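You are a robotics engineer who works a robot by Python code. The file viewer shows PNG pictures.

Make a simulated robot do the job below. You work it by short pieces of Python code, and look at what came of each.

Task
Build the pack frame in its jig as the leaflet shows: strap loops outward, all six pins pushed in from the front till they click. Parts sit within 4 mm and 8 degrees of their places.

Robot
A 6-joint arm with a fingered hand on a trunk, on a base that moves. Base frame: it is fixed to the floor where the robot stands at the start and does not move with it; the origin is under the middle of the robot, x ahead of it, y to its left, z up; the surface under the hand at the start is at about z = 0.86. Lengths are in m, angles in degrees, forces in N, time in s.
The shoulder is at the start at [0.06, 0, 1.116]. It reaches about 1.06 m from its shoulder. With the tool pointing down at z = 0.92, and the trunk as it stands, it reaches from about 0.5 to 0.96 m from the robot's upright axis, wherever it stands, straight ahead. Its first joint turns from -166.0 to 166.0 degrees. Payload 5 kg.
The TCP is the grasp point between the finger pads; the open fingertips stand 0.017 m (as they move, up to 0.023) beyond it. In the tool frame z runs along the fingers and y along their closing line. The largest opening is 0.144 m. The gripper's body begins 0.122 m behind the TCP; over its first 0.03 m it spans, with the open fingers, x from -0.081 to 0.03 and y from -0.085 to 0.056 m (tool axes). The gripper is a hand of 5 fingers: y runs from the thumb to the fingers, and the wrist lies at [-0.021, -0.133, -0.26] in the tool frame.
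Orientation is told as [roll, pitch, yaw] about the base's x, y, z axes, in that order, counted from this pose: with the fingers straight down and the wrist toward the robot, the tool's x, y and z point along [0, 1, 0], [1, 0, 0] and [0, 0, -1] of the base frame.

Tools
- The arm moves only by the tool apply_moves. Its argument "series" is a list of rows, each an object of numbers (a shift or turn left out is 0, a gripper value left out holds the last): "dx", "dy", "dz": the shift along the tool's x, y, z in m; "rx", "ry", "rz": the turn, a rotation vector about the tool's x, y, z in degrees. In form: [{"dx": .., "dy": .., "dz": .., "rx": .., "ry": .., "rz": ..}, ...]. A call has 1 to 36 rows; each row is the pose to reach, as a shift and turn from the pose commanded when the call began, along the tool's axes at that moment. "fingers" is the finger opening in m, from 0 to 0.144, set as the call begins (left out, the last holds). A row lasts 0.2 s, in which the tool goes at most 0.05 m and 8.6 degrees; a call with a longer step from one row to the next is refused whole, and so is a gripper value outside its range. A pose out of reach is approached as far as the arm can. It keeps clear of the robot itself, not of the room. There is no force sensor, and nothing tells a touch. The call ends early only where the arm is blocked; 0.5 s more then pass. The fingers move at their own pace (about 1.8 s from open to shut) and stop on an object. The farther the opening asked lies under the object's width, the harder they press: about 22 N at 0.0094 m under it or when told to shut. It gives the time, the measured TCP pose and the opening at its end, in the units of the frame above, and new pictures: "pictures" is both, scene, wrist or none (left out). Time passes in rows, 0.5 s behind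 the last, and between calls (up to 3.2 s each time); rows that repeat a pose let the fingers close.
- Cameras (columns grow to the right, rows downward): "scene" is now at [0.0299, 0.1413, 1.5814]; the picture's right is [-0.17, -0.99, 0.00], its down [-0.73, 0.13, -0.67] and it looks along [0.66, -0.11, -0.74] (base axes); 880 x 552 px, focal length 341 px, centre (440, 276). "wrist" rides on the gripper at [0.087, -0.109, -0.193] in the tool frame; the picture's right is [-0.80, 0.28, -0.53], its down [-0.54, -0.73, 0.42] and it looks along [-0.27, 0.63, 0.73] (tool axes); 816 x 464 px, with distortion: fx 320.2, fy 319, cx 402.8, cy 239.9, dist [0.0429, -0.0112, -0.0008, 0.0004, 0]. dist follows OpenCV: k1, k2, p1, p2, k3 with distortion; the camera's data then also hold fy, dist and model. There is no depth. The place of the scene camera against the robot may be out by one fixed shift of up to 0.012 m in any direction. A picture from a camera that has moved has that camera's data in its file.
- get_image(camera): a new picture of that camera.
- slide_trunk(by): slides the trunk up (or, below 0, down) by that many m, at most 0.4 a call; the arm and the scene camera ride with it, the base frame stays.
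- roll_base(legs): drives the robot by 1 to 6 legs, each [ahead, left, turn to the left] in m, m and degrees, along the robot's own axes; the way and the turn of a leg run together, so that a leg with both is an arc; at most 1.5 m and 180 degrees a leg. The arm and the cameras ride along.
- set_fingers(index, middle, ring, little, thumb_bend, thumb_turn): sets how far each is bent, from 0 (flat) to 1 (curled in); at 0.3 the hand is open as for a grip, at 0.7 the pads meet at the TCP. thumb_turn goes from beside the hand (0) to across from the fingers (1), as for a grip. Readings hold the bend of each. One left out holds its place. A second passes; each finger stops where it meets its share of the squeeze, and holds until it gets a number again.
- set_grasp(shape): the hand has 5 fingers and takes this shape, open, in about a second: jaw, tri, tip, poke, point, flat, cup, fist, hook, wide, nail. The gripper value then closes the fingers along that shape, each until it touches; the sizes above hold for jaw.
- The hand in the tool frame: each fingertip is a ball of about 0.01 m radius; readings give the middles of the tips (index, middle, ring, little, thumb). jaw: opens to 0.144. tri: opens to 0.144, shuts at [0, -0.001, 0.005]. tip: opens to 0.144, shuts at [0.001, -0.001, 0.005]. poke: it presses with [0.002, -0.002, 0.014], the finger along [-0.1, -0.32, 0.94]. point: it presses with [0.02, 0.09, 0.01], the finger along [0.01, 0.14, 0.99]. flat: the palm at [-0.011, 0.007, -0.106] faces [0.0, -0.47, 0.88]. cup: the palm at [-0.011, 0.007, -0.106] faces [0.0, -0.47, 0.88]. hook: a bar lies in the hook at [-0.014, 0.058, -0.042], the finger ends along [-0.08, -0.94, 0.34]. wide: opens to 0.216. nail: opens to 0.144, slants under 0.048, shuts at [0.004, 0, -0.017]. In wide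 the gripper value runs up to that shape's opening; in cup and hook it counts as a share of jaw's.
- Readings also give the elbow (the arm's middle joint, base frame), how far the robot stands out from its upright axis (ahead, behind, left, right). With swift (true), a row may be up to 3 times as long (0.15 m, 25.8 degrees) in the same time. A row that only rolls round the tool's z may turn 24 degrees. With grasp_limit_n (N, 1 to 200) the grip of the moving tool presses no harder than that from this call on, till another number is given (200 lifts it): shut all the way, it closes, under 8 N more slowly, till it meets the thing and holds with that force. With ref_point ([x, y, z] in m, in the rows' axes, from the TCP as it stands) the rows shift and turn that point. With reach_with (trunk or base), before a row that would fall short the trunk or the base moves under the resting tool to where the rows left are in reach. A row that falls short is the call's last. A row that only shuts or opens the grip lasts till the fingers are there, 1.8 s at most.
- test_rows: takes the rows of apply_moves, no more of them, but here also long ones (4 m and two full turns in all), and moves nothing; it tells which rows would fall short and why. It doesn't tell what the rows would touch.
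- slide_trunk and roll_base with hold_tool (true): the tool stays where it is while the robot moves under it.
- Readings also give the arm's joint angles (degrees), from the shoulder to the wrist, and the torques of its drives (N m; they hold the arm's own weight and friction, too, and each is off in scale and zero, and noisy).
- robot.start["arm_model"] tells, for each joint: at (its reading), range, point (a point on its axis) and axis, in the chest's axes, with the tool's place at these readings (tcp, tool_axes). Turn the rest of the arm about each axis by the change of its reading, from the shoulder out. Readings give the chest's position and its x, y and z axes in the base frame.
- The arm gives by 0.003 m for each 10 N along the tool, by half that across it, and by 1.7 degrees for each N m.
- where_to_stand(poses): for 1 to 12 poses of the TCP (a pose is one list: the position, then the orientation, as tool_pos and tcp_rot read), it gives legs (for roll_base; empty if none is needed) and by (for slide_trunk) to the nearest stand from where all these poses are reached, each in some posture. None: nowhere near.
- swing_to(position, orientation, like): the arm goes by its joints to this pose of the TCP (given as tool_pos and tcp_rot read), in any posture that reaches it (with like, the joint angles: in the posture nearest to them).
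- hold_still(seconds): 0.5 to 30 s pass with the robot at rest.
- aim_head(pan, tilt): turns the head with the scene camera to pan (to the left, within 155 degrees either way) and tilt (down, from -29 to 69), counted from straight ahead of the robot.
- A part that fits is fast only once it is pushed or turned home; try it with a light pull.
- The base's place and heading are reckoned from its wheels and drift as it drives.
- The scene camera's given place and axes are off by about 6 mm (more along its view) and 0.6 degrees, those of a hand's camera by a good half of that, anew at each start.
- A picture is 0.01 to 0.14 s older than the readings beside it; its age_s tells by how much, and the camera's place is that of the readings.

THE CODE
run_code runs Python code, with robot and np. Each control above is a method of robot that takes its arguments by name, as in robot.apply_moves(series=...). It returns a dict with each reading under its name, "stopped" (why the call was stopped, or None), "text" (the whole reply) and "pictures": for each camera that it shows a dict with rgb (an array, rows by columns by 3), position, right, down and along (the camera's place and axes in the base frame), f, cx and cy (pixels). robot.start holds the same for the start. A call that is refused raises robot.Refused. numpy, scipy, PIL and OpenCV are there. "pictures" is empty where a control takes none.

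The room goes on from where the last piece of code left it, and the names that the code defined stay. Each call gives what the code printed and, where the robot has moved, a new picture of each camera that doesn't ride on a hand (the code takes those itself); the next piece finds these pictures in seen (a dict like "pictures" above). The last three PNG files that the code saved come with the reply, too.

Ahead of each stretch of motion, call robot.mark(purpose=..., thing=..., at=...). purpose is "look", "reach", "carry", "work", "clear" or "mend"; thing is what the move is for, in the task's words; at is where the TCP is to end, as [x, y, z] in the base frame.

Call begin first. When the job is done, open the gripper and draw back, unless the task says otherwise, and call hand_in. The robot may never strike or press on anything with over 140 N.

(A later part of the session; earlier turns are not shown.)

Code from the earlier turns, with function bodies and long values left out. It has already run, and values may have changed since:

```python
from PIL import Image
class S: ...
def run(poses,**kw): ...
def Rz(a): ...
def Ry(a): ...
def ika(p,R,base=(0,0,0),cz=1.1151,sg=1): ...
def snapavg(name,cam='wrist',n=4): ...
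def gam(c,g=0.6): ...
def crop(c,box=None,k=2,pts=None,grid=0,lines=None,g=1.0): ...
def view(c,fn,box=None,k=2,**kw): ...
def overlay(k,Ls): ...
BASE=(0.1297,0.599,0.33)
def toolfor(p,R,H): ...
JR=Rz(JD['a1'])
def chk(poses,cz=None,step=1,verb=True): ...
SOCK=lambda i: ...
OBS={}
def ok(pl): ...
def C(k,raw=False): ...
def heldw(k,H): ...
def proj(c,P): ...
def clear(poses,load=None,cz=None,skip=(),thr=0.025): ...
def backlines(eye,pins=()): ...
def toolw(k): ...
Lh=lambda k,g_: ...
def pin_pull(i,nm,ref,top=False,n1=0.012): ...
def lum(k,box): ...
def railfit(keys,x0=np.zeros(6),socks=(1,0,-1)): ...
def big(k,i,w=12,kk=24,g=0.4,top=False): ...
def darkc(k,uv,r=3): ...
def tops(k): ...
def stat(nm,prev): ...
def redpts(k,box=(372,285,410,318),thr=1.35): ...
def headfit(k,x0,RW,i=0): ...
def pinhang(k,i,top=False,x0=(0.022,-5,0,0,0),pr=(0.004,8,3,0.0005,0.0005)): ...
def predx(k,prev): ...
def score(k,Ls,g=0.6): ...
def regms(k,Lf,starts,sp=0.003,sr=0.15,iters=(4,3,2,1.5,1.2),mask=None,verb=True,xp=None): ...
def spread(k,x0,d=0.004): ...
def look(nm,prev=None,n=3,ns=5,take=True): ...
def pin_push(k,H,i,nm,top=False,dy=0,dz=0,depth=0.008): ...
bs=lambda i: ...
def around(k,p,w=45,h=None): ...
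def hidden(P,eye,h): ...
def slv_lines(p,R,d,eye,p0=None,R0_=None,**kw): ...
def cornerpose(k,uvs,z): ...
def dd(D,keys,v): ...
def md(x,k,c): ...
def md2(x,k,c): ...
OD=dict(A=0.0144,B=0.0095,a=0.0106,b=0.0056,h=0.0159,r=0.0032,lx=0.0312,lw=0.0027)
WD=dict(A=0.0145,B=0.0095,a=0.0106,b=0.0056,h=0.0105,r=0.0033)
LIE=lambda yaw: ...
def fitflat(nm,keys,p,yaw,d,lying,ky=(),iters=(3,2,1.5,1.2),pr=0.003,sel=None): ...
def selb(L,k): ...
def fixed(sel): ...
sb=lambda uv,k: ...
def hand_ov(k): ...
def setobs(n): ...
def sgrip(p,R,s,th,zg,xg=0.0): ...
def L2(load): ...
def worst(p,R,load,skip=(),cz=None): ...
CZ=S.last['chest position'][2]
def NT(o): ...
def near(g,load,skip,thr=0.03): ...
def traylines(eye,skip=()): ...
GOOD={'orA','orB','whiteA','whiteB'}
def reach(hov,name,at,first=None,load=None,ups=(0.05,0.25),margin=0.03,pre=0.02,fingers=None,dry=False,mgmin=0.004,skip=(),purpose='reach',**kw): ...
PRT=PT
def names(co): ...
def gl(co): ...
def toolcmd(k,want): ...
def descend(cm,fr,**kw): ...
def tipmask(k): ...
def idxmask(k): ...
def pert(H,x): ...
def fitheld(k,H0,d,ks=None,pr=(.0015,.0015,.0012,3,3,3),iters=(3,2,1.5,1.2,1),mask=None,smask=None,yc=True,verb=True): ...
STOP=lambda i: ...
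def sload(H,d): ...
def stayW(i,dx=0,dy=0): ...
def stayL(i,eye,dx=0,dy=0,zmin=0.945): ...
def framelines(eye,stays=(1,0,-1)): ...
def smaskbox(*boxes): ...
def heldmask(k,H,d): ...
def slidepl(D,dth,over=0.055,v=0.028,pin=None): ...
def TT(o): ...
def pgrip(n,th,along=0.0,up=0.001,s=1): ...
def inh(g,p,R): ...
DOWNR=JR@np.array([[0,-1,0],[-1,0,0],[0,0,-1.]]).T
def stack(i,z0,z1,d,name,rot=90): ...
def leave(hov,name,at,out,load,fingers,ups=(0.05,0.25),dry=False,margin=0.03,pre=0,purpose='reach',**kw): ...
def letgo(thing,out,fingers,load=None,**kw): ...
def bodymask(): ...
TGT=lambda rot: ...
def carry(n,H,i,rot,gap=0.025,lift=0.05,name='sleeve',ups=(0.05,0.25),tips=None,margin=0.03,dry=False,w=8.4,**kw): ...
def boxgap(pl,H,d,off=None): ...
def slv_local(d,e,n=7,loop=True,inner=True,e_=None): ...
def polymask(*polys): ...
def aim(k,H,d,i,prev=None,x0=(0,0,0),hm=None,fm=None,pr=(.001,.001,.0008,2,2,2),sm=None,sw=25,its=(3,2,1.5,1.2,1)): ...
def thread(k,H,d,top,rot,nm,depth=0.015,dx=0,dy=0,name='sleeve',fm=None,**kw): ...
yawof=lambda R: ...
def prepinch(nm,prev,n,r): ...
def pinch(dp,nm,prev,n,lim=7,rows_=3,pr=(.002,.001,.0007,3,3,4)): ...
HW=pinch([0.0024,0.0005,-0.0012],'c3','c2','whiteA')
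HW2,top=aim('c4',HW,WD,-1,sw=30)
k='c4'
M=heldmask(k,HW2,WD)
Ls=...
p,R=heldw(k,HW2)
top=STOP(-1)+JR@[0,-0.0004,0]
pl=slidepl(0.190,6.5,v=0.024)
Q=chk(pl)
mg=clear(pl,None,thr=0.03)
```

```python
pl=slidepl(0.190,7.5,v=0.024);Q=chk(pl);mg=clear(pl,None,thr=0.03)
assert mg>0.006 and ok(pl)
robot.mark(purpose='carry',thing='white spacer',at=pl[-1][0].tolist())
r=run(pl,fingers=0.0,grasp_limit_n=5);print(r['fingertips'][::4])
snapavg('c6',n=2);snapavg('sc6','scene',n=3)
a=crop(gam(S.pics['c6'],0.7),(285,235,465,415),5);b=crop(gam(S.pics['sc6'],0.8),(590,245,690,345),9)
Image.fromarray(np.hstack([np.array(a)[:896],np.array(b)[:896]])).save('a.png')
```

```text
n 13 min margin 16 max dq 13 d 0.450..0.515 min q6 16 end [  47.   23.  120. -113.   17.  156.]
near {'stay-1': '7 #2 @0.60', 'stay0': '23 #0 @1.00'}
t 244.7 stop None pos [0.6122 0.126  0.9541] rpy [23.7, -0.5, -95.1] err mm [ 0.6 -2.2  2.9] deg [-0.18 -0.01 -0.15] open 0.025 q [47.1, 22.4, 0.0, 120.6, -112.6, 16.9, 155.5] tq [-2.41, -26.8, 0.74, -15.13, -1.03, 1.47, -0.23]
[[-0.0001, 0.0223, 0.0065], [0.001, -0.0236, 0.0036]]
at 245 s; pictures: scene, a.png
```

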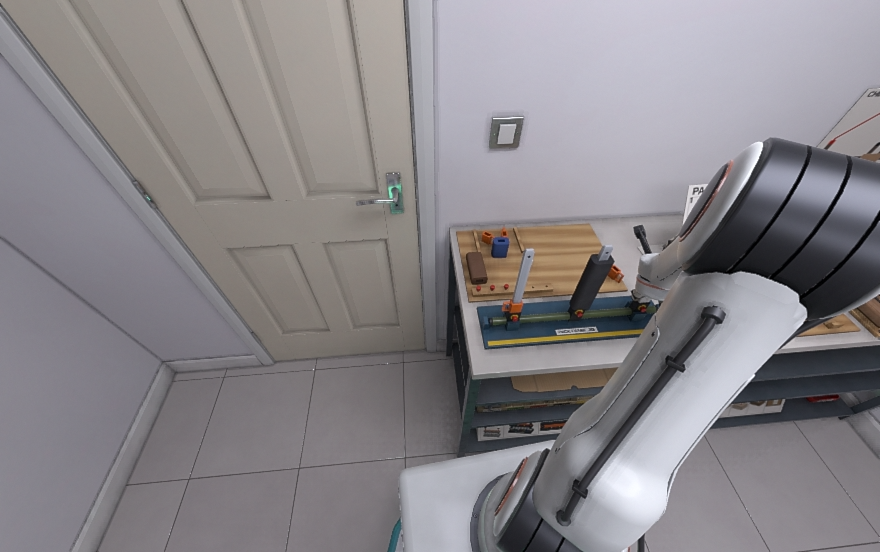

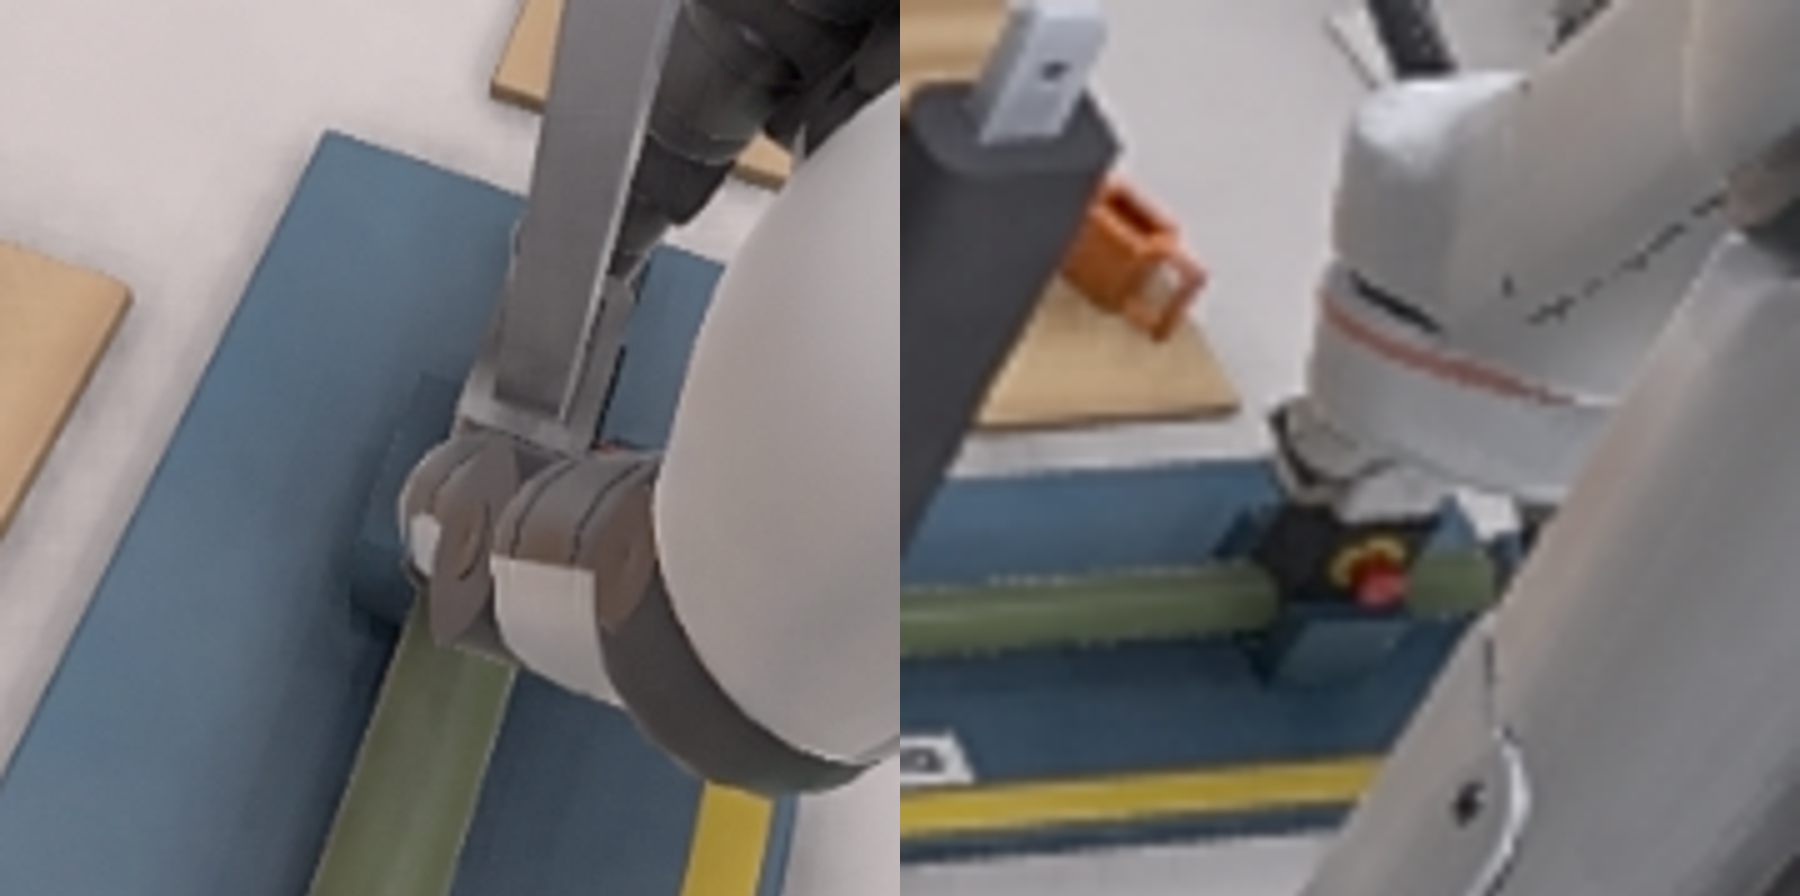

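```python
stack(-1,0.9346,0.9556,WD,'R1');PRT.pop('whiteA')
letgo('white spacer',[[-0.004,0,0.03],[-0.01,0,0.11],[-0.012,0,0.215]],0.055,NT(0.055),grasp_limit_n=200)
snapavg('sc7','scene',n=3)
p,R,d=PRT['orD']
for th in(0,8,14,18):
    g=sgrip(p,R,-1,th,0.008);print(th,near(g,NT(0.032),('orD','table'),0.035),'|',near((g[0]+[0,0,0.04],g[1]),NT(0.032),('orD','table'),0.035))
```

```text
n 7 min margin 16 max dq 23 d 0.449..0.494 min q6 16 end [ 48.   2. 112. -38.  32.  69.]
near {'stay-1': '9 #2 @0.00', 'R1': '13 #36 @0.00'}
t 247.9 stop None pos [0.6006 0.1285 1.1707] rpy [23.7, -0.5, -95.1] err mm [1.  0.3 4.5] deg [-0.18 -0.01 -0.15] open 0.0552 q [47.9, 1.6, 0.0, 112.0, -38.0, 32.2, 68.9] tq [-1.92, -21.11, 1.03, -19.39, -1.23, -1.52, -0.26]
0 m57 q(-53,38,62) wall:26#14 blue:23#6 orC:17#40 brown:34#43 | m62 q(-51,41,57) wall:26#14 blue:26#37 orC:35#38
8 m40 q(-50,26,68) wall:32#14 blue:18#6 orC:15#40 brown:32#43 | m44 q(-45,29,61) wall:32#14 blue:26#37
14 m27 q(-47,17,72) blue:14#6 orC:14#40 brown:30#43 | m31 q(-40,20,64) blue:26#37
18 m18 q(-45,11,75) blue:12#6 orC:13#40 brown:29#43 | m23 q(-35,15,64) blue:26#37
at 248 s; pictures: scene
```

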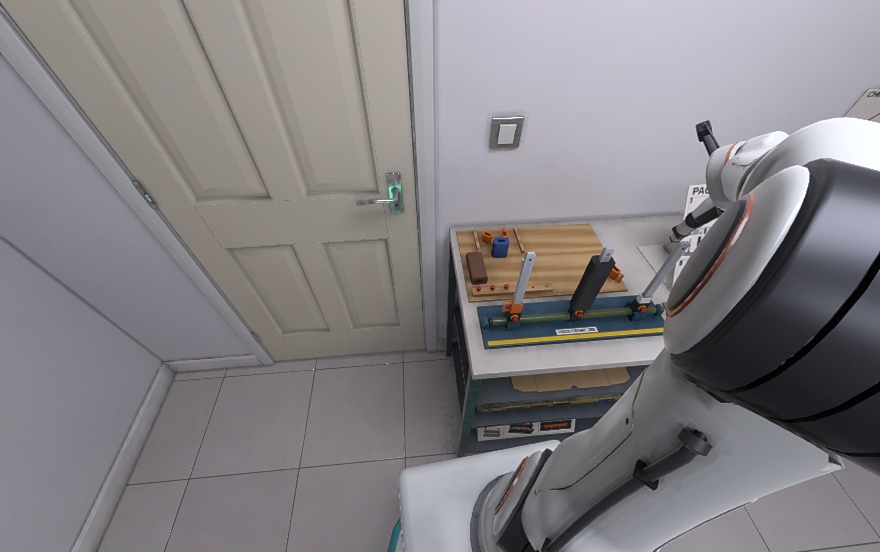

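```python
gD=sgrip(*PRT['orD'][:2],-1,10,0.008);OFFT=np.array([0.0015,0.0005,-0.0045]);hov=(gD[0]+[0,0,0.035]+OFFT,gD[1])
reach(hov,'orange strap sleeve',gD[0],load=NT(0.034),pre=0.035,fingers=0.034,first=(S.p+[0,0,0.02],S.R))
snapavg('d1',n=3)
x,Ls=regms('d1',traylines,spread('d1',[-0.002,0.001,-0.001],0.003),mask=idxmask('d1'),iters=(5,3,2,1.5,1.2))
view(gam(S.pics['d1'],0.7),'a.png',None,2,**overlay('d1',Ls));cm=toolcmd('d1',gD);print(cm[0]-S.p)
```

```text
transit cost 0.17 viol 0.1 mm len 0.53 zmax 1.19
n 16 min margin 39 max dq 5 d 0.503..0.639 min q6 26 end [ 10.  47.  80. -45.  26.  64.]
near {'orD': '18 #37 @1.00'}
t 252.1 stop None pos [0.9595 0.4451 0.9317] rpy [9.8, -0.1, -45.6] err mm [-0.3 -0.4  3.5] deg [-0.21  0.07 -0.33] open 0.0344 q [9.9, 45.7, 0.0, 80.1, -45.8, 26.6, 64.9] tq [-1.64, -36.31, -0.44, -17.27, -1.12, -1.07, -0.25]
d1 scores [21.3 21.1 21.1 20.8 10.5] x [-3.98  0.05  0.84  0.04 -0.03  0.05]
[ 0.0012 -0.0005 -0.0345]
at 252 s; pictures: scene, a.png
```

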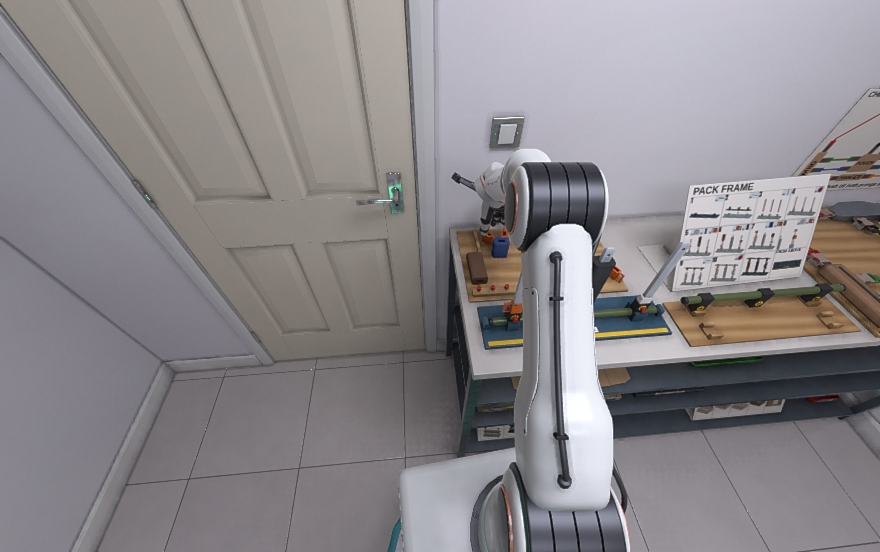

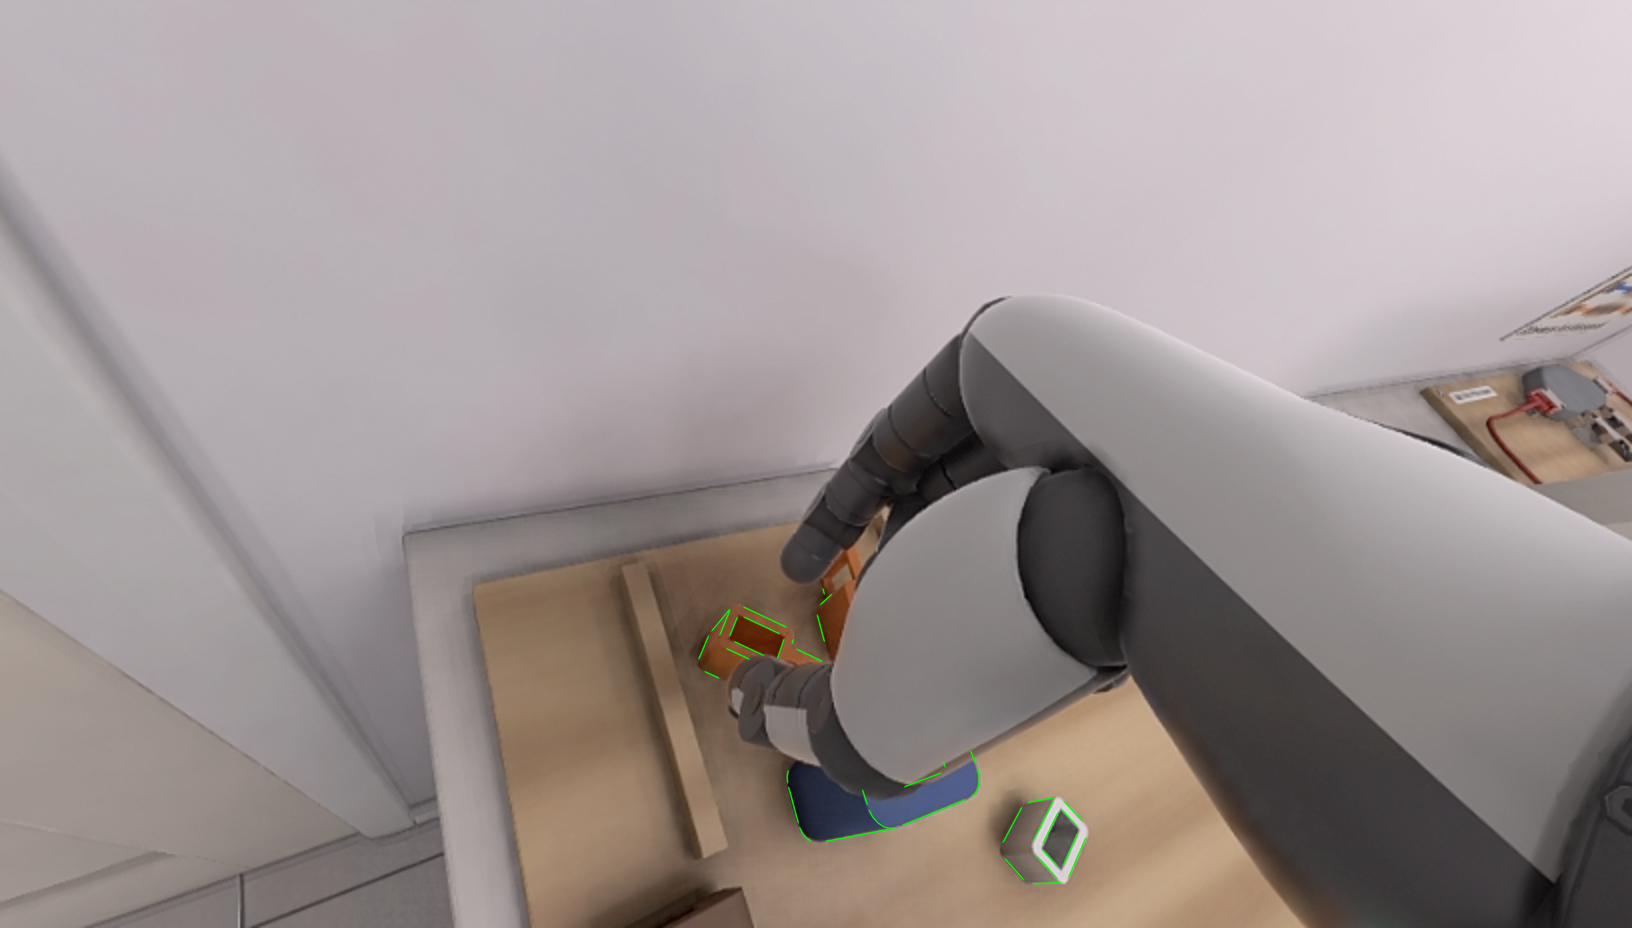

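```python
def take(k,g,n,nm,zg,fr=(0.2,0.5,0.8,1.0)):
    cm=toolcmd(k,g);r=descend(cm,fr);Hh=prepinch(nm+'a',k,n,r);ft=np.array(r['fingertips']);off=toolw(nm+'a')[1]@(ft[[0,4]].mean(0)-Hh[0])-[0,0,zg]
    assert np.linalg.norm(off)<0.006
    return pinch(-off*0.7 if np.linalg.norm(off)>0.0015 else [0,0,0],nm,nm+'a',n)
HD=take('d1',gD,'orD','d2',0.008)
```

```text
t 253.3 stop None pos [0.9614 0.4424 0.8973] rpy [9.8, 0.0, -45.2] err mm [ 0.4 -2.6  3.7] deg [-0.21  0.12 -0.28] open 0.0344 q [10.1, 49.3, 0.0, 79.4, -48.9, 23.7, 69.2] tq [-1.24, -37.34, 0.31, -16.79, -1.24, -0.97, -0.17]
d2a scores [22.6 22.5 22.2 22.1 11.5] x [-2.22 -1.01  0.6   0.07 -0.12  0.06]
pinch point in part [1.  0.9 8.5] world offset [-0.1 -1.3  8.5]
t 255.2 stop None pos [0.9612 0.4424 0.8973] rpy [9.8, -0.1, -45.2] err mm [ 0.2 -2.6  3.7] deg [-0.28  0.05 -0.28] open 0.0181 q [10.1, 49.2, 0.0, 79.5, -49.0, 23.7, 69.4] tq [-1.72, -37.71, -0.19, -17.34, -1.22, -0.94, -0.07]
[[ 0.0009  0.0172  0.0051]
 [-0.0001 -0.0192  0.0024]]
d2 scores [23.8 23.8 23.8 23.8 23.7] x [-2.25 -1.64 -0.11  0.09 -0.06  0.11]
n 48 / 48 inl 0.98 med 0.12  x [-0.0003  0.0002 -0.0001  1.2087  0.4277  0.1945]  sd [0.0003 0.0005 0.0006 1.7152 0.7489 1.3758]
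[ 0.0001 -0.0003  0.0121] tilt [ 0.0098 -0.0203  0.9996] pinch in part [ 1.1 -0.9  8.3]
at 255 s; pictures: scene, a.png
```

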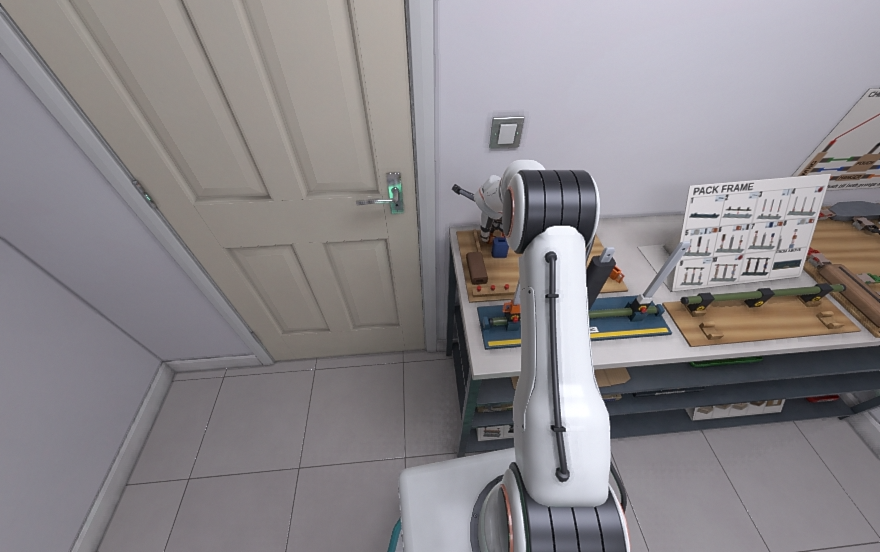

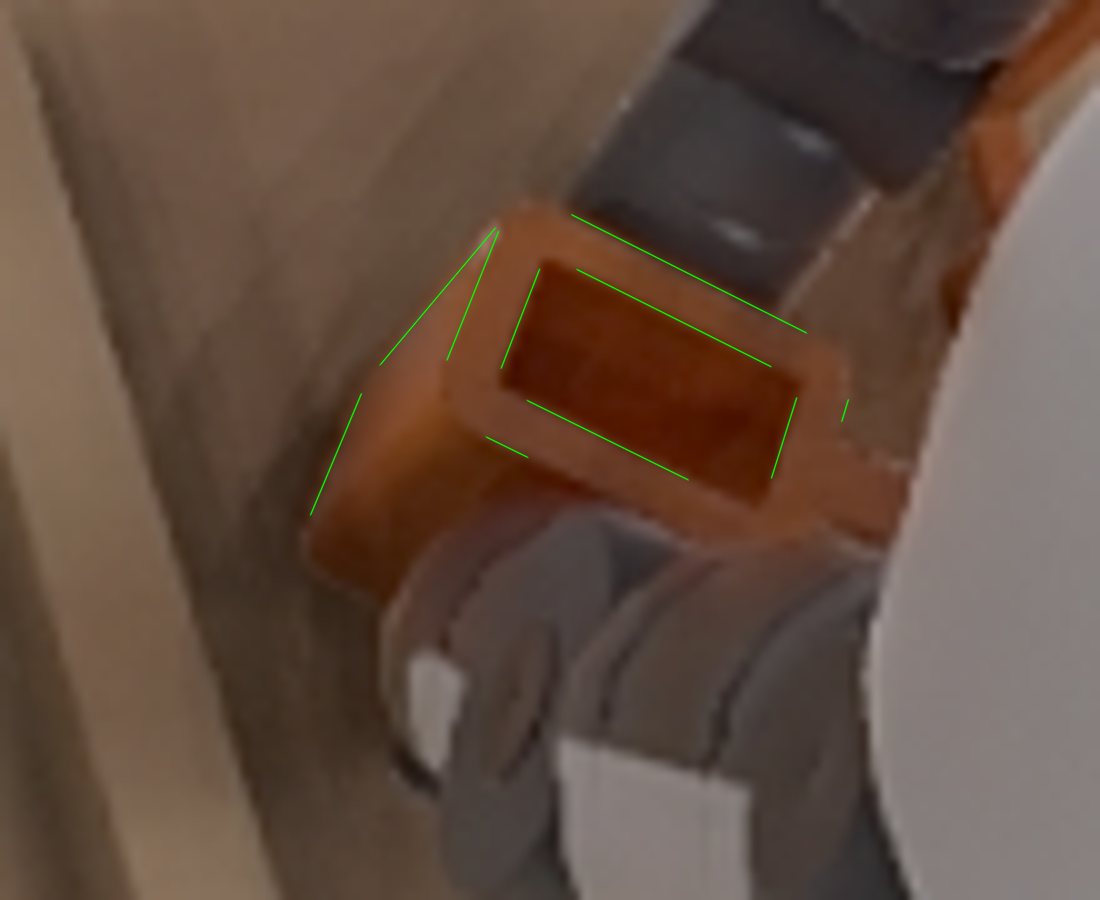

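```python
OFFU=np.array([-0.001,0.0,0.0035])
r=carry('orD',HD,-1,-90,name='orange strap sleeve',gap=0.024,lift=0.08,fingers=0.0,grasp_limit_n=8)
snapavg('d4',n=3);snapavg('sd4','scene',n=4)
HD2,top=aim('d4',HD,OD,-1,sw=30)
```

```text
transit cost 0.17 viol 0.2 mm len 0.53 zmax 1.20
n 19 min margin 35 max dq 12 d 0.639..0.664 min q6 24 end [ 62.  25.  76.  16.  81. -90.]
near {'blue': '19 #6 @0.00', 'stay-1': '16 #38 @1.00', 'orC': '17 #41 @0.00'}
t 259.6 stop None pos [0.6102 0.1233 1.191 ] rpy [9.5, -1.5, -4.6] err mm [ 0.1 -3.4  3. ] deg [-0.03 -0.31 -0.24] open 0.0181 q [62.8, 24.9, 0.0, 75.8, 16.3, 81.8, -89.6] tq [-1.27, -30.11, 0.24, -18.51, 1.95, 1.18, -0.13]
[[0.0009, 0.0172, 0.0051], [-0.0124, -0.0032, -0.0842], [-0.0351, -0.006, -0.0937], [-0.0527, -0.0081, -0.0999], [-0.0001, -0.0192, 0.0024]]
d4 scores [18.3 18.3 18.2 18.2 18.2] x [-1.1   1.68 -0.43 -0.09 -0.17  0.06]
n 48 / 50 inl 0.96 med 0.09  x [-0.0001 -0.     -0.      0.0552 -0.0048 -0.3694]  sd [0.0003 0.0005 0.0007 1.3858 0.8019 1.1238]
n 143 / 154 inl 0.95 med 0.14  x [ 0.0031 -0.001 ]  sd [0.0002 0.0002]
bottom vs tip (back,left,up) mm [-3.3 -0.  24.7] axis [-0.006  0.     1.   ] yaw -89.8
at 260 s; pictures: scene, a.png
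```

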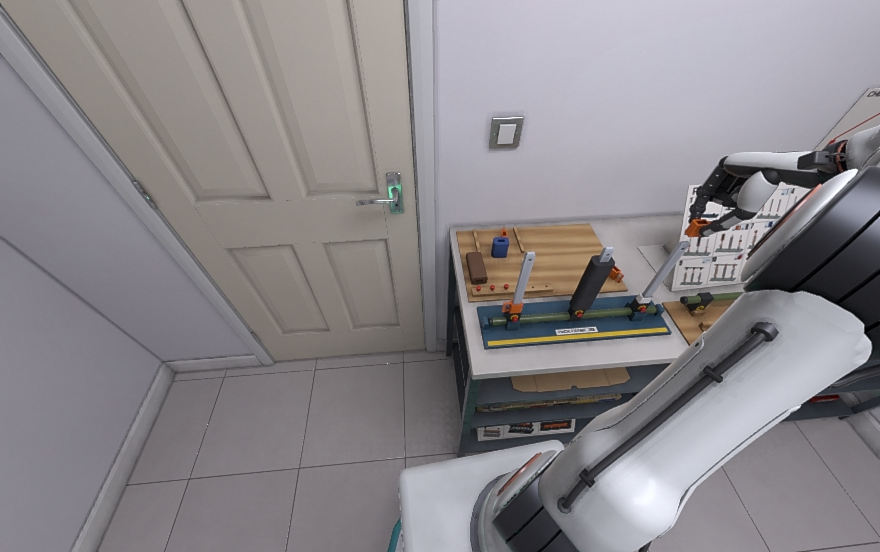

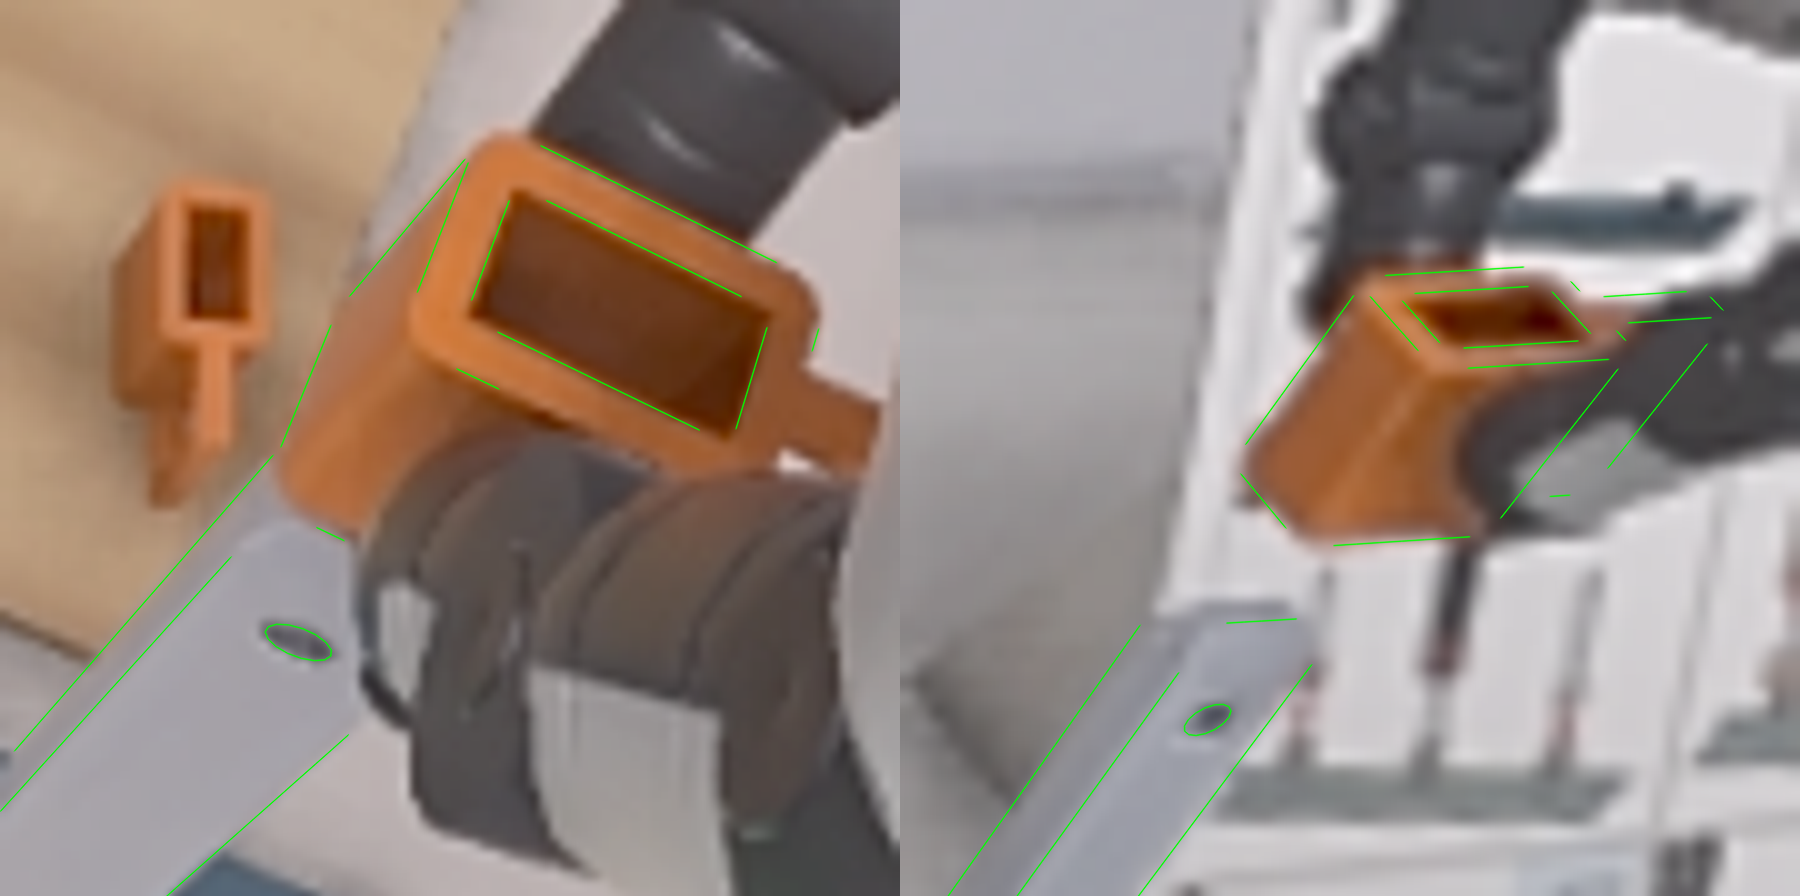

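```python
HD3=thread('d4',HD2,OD,top,-90,'d5',name='orange strap sleeve')
def slidepl(D,dth,over=0.055,v=0.028,pin=None,dx=0,dy=0):
    ft=np.array(S.last['fingertips']);pp=ft[[0,4]].mean(0) if pin is None else pin;c0=S.p+S.R@pp;zs=[];z=0
    while z<D-1e-6:
        st=min(0.006+0.5*z if z<0.02 else (0.017 if z<over and dth else v),max(0.005,(D-z)*0.55));z=min(D,z+st);zs.append(z)
    out=[]
    for z in zs:
        f=np.clip((z-0.004)/over,0,1);R=S.R@Ry(dth*f);out.append((c0-[0,0,z]+JR@[dx,dy,0]*z/D-R@pp,R))
    return out
pl=slidepl(0.2051-0.015-0.021-0.002,17.5,dx=-0.003);chk(pl);clear(pl,None,thr=0.03)
```

```text
t 261.9 stop None pos [0.6128 0.1261 1.153 ] rpy [9.5, -1.0, -4.6] err mm [-0.7 -0.4  4.7] deg [-0.03 -0.16 -0.05] open 0.0181 q [62.3, 26.0, 0.0, 79.7, 19.0, 76.8, -90.6] tq [-1.26, -30.85, -0.19, -18.41, 1.86, 1.02, -0.13]
n 49 / 50 inl 0.98 med 0.09  x [-0.0001  0.      0.     -0.1191 -0.1361 -0.0973]  sd [0.0004 0.0007 0.001  1.6716 0.7156 1.2171]
slip mm [-0.1  0.   0. ] deg [-0.1 -0.1 -0.1] [[0.0009, 0.0172, 0.0051], [-0.0001, -0.0192, 0.0024]] Fz 0.0
n 11 min margin 70 max dq 5 d 0.638..0.673 min q6 76 end [ 66.  48.  74.  26.  82. -98.]
near {'leaflet': '27 #13 @0.43', 'stay-1': '14 #2 @0.64'}
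at 262 s; pictures: scene, a.png
```

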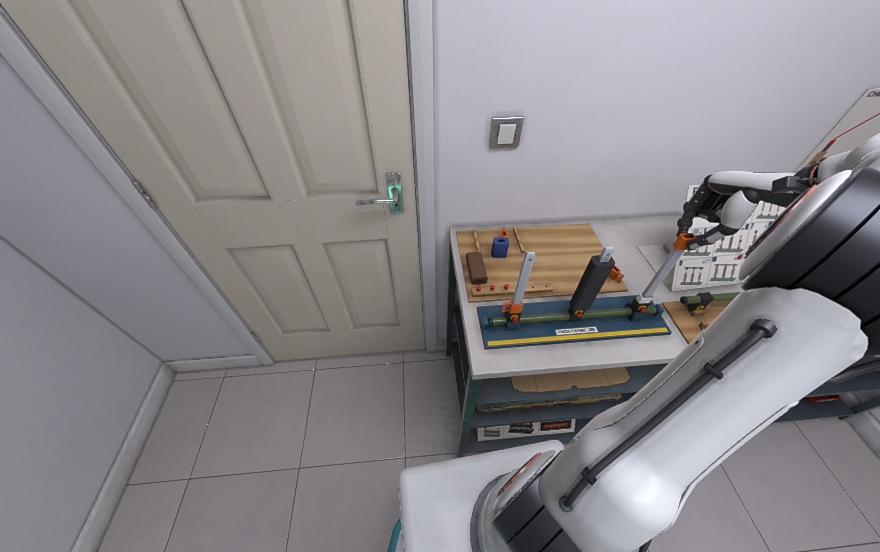

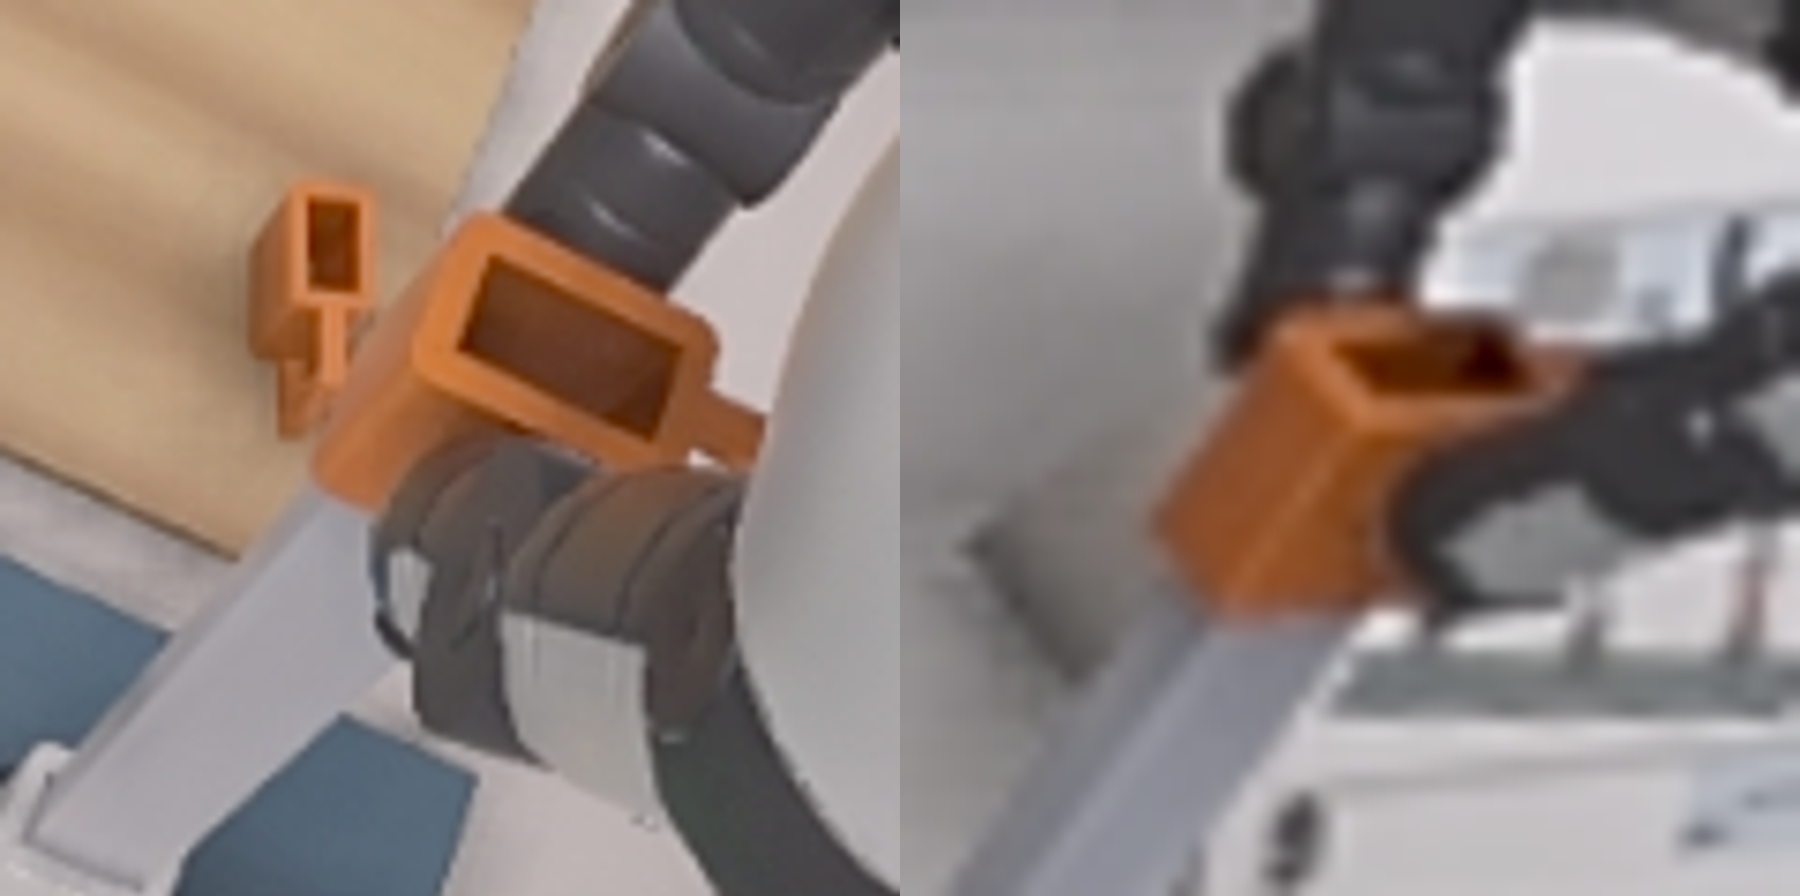

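```python
OBS['toprail']=(np.array([0.584,-0.214,0.90]),Rz(-4.2),np.array([0.014,0.225,0.035]));S.obsver+=1
def slide(pl,name,nm,i,lim=4,zv=0.99):
    assert clear(pl,None,thr=0.025)>0.006 and ok(pl);robot.mark(purpose='carry',thing=name,at=pl[-1][0].tolist())
    r=run(pl,fingers=0.0,grasp_limit_n=lim);print(r['fingertips'][::4]);snapavg(nm,n=2);snapavg('s'+nm,'scene',n=3)
    u,v=map(int,proj(C('s'+nm),np.r_[SOCK(i)[:2],zv])[0]);a=crop(gam(S.pics[nm],0.7),(285,235,465,415),5);b=crop(gam(S.pics['s'+nm],0.8),(u-40,v-40,u+40,v+40),11.25)
    Image.fromarray(np.hstack([np.array(a)[:896],np.array(b)[:896]])).save('a.png')
slide(pl,'orange strap sleeve','d6',-1)
```

```text
near {'stay-1': '14 #2 @0.64'}
t 264.4 stop None pos [0.6089 0.1233 0.985 ] rpy [27.0, -0.9, -4.6] err mm [-1.5 -2.4  4.3] deg [-0.02 -0.06 -0.05] open 0.0177 q [66.1, 47.7, 0.0, 73.5, 25.6, 82.6, -98.5] tq [-0.7, -34.74, -0.2, -15.37, 1.85, 2.4, -0.25]
[[0.0006, 0.0169, 0.0052], [0.0007, -0.0187, 0.0028]]
at 265 s; pictures: scene, a.png
```

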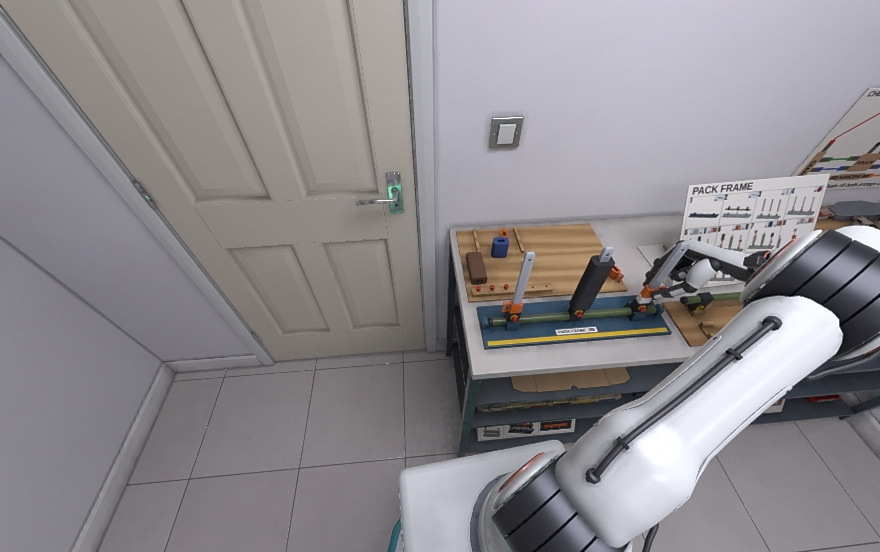

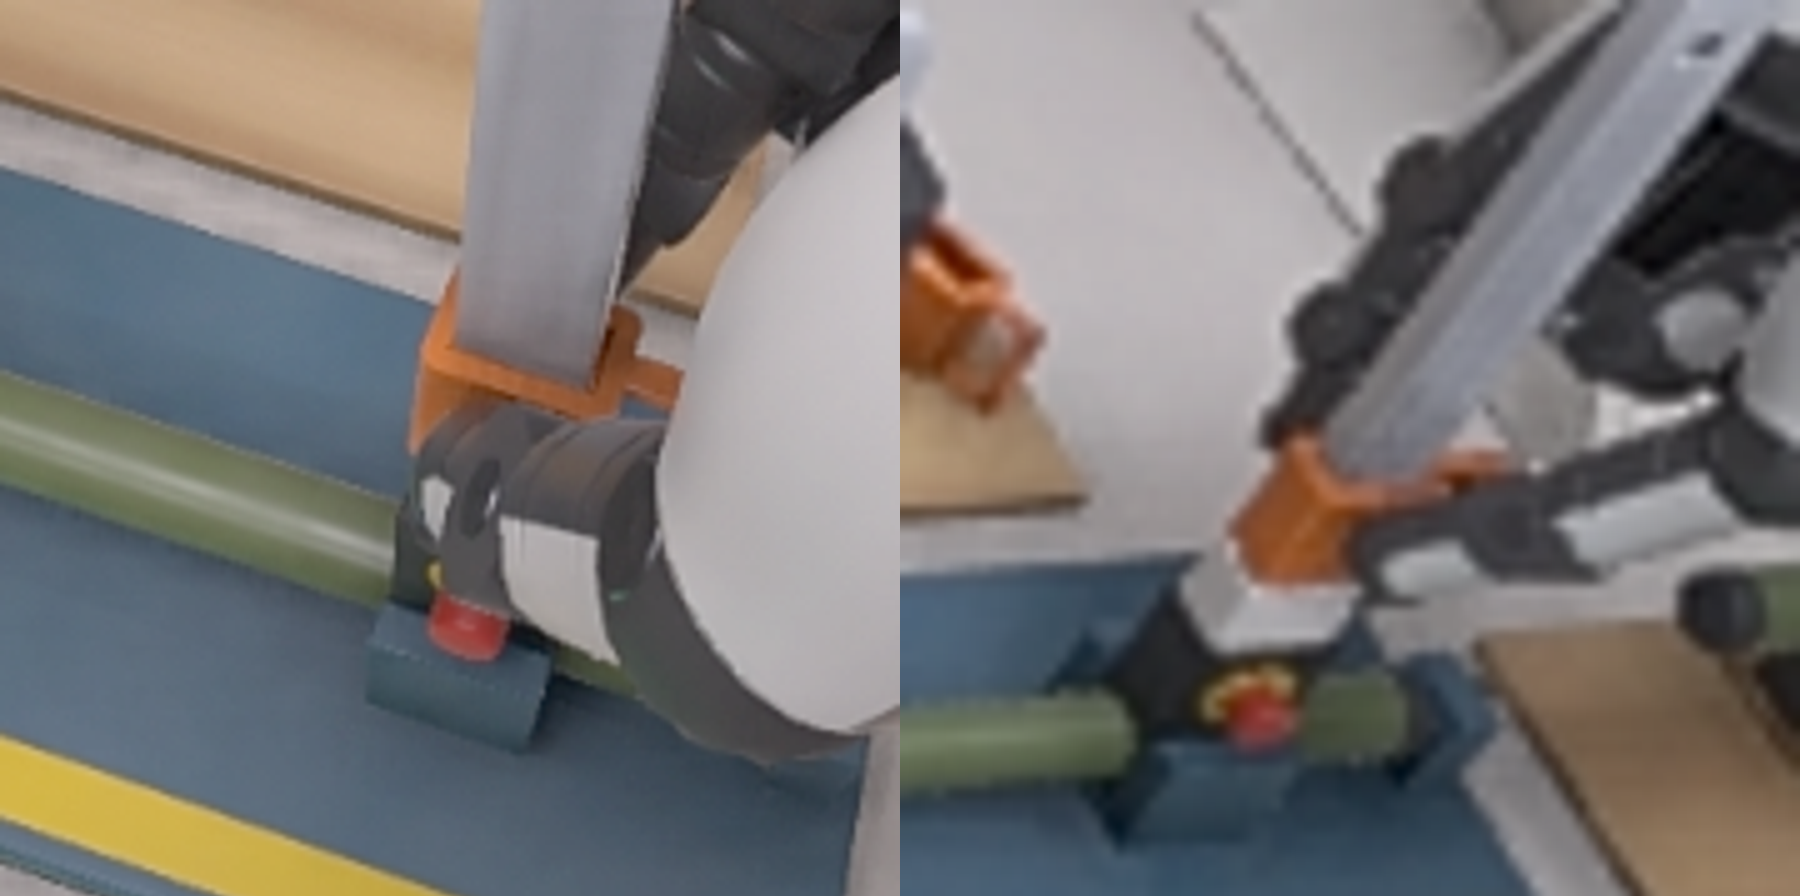

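```python
stack(-1,0.9556,0.9874,OD,'R2',-90);PRT.pop('orD')
k='a1';print(fitflat('brown',['st0','a1','b4','a4'],PRT['brown'][0],-3.9,PRT['brown'][2],True,ky=('A','B','h'),pr=0.001,sel=fixed(lambda uv,k:(uv[:,0]<420) if k=='a1' else np.ones(len(uv),bool))));setobs('brown')
for th in(15,20,25):
  for al in(0,0.008):
    g=pgrip('brown',th,al);H=inh(g,*PRT['brown'][:2]);d=PRT['brown'][2]
    print(th,al,near(g,TT(0.066),('brown','table'),0.03),'|',[round(ika(*toolfor(np.r_[SOCK(1)[:2],z],DOWNR,H),BASE,CZ)[2]) for z in np.linspace(1.225,1.018,8)])
```

```text
n 492 / 527 inl 0.88 med 0.2  x [ 0.8361  0.5114 -3.7828  0.0238  0.0157  0.0518]  sd [0.0003 0.0002 0.218  0.0002 0.0002 0.0002]
[ 0.8361  0.5114 -3.7828  0.0238  0.0157  0.0518]
15 0 m43 q(-70,57,128) pin1:28#9 | [38, 27, 18, 12, 9, 8, 10, 15]
15 0.008 m44 q(-70,58,127) blue:24#36 | [35, 24, 16, 11, 8, 8, 11, 17]
20 0 m32 q(-76,53,139) pin1:21#9 pin2:30#9 | [39, 40, 30, 22, 17, 14, 14, 17]
20 0.008 m34 q(-75,54,138) blue:24#36 pin1:24#9 | [40, 37, 28, 20, 16, 14, 15, 18]
25 0 m21 q(-83,50,151) pin1:14#9 pin2:24#9 | [31, 35, 39, 34, 27, 23, 21, 22]
25 0.008 m22 q(-82,51,150) blue:24#36 pin1:16#9 pin2:26#9 | [32, 36, 41, 32, 26, 22, 21, 23]
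at 265 s; pictures: none, as the robot has not moved
```

```python
letgo('orange strap sleeve',[[0,-0.003,0.04],[0,-0.008,0.11],[0,-0.01,0.19]],0.05,NT(0.05),grasp_limit_n=200)
snapavg('sd7','scene',n=3)
gB=pgrip('brown',18,0.0,up=0.0015);hov=(gB[0]+[0,0,0.075]+OFFT,gB[1]);print(near(hov,TT(0.144),('table',),0.05))
reach(hov,'brown pad',gB[0],load=NT(0.1),pre=0,fingers=0.1,first=(S.p+[0,0,0.015],S.R))
r=robot.set_grasp(shape='tri');S.last=r;GOOD.add('brown')
snapavg('e1',n=3)
x,Ls=regms('e1',traylines,spread('e1',[-0.002,0,0],0.003),mask=bodymask(),iters=(5,3,2,1.5,1.2))
view(gam(S.pics['e1'],0.7),'a.png',None,2,**overlay('e1',Ls));cm=toolcmd('e1',gB);print(cm[0]-S.p)
```

```text
n 7 min margin 60 max dq 4 d 0.660..0.702 min q6 82 end [ 66.  40.  60.  14. 102. -90.]
near {'stay-1': '15 #2 @0.00'}
t 267.6 stop None pos [0.6103 0.1149 1.1757] rpy [26.7, -0.9, -4.7] err mm [-0.1 -0.8  5. ] deg [-0.32 -0.04 -0.16] open 0.0495 q [66.2, 39.2, 0.0, 60.1, 13.8, 102.1, -90.1] tq [-1.45, -34.72, 0.38, -17.95, 2.44, 2.0, -0.34]
m46 q(-70,60,125) blue:35#37
transit cost 0.16 viol 0.0 mm len 0.51 zmax 1.19
n 20 min margin 46 max dq 16 d 0.557..0.714 min q6 60 end [ -5.  33.  99. -70.  60. 126.]
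near {}
t 272.7 stop None pos [0.837  0.5105 0.964 ] rpy [18.0, 0.1, -93.7] err mm [ 1.9 -0.5  2.9] deg [ 0.1  -0.01  0.08] open 0.1021 q [-4.8, 32.8, 0.0, 99.2, -70.0, 60.3, 125.2] tq [-1.96, -30.78, -0.39, -14.81, -2.18, 0.67, -0.19]
e1 scores [20.6 20.5 20.4 20.4 20.4] x [-1.52  1.02 -0.37 -0.05  0.03 -0.02]
[-0.0015 -0.0008 -0.0731]
at 274 s; pictures: scene, a.png
```

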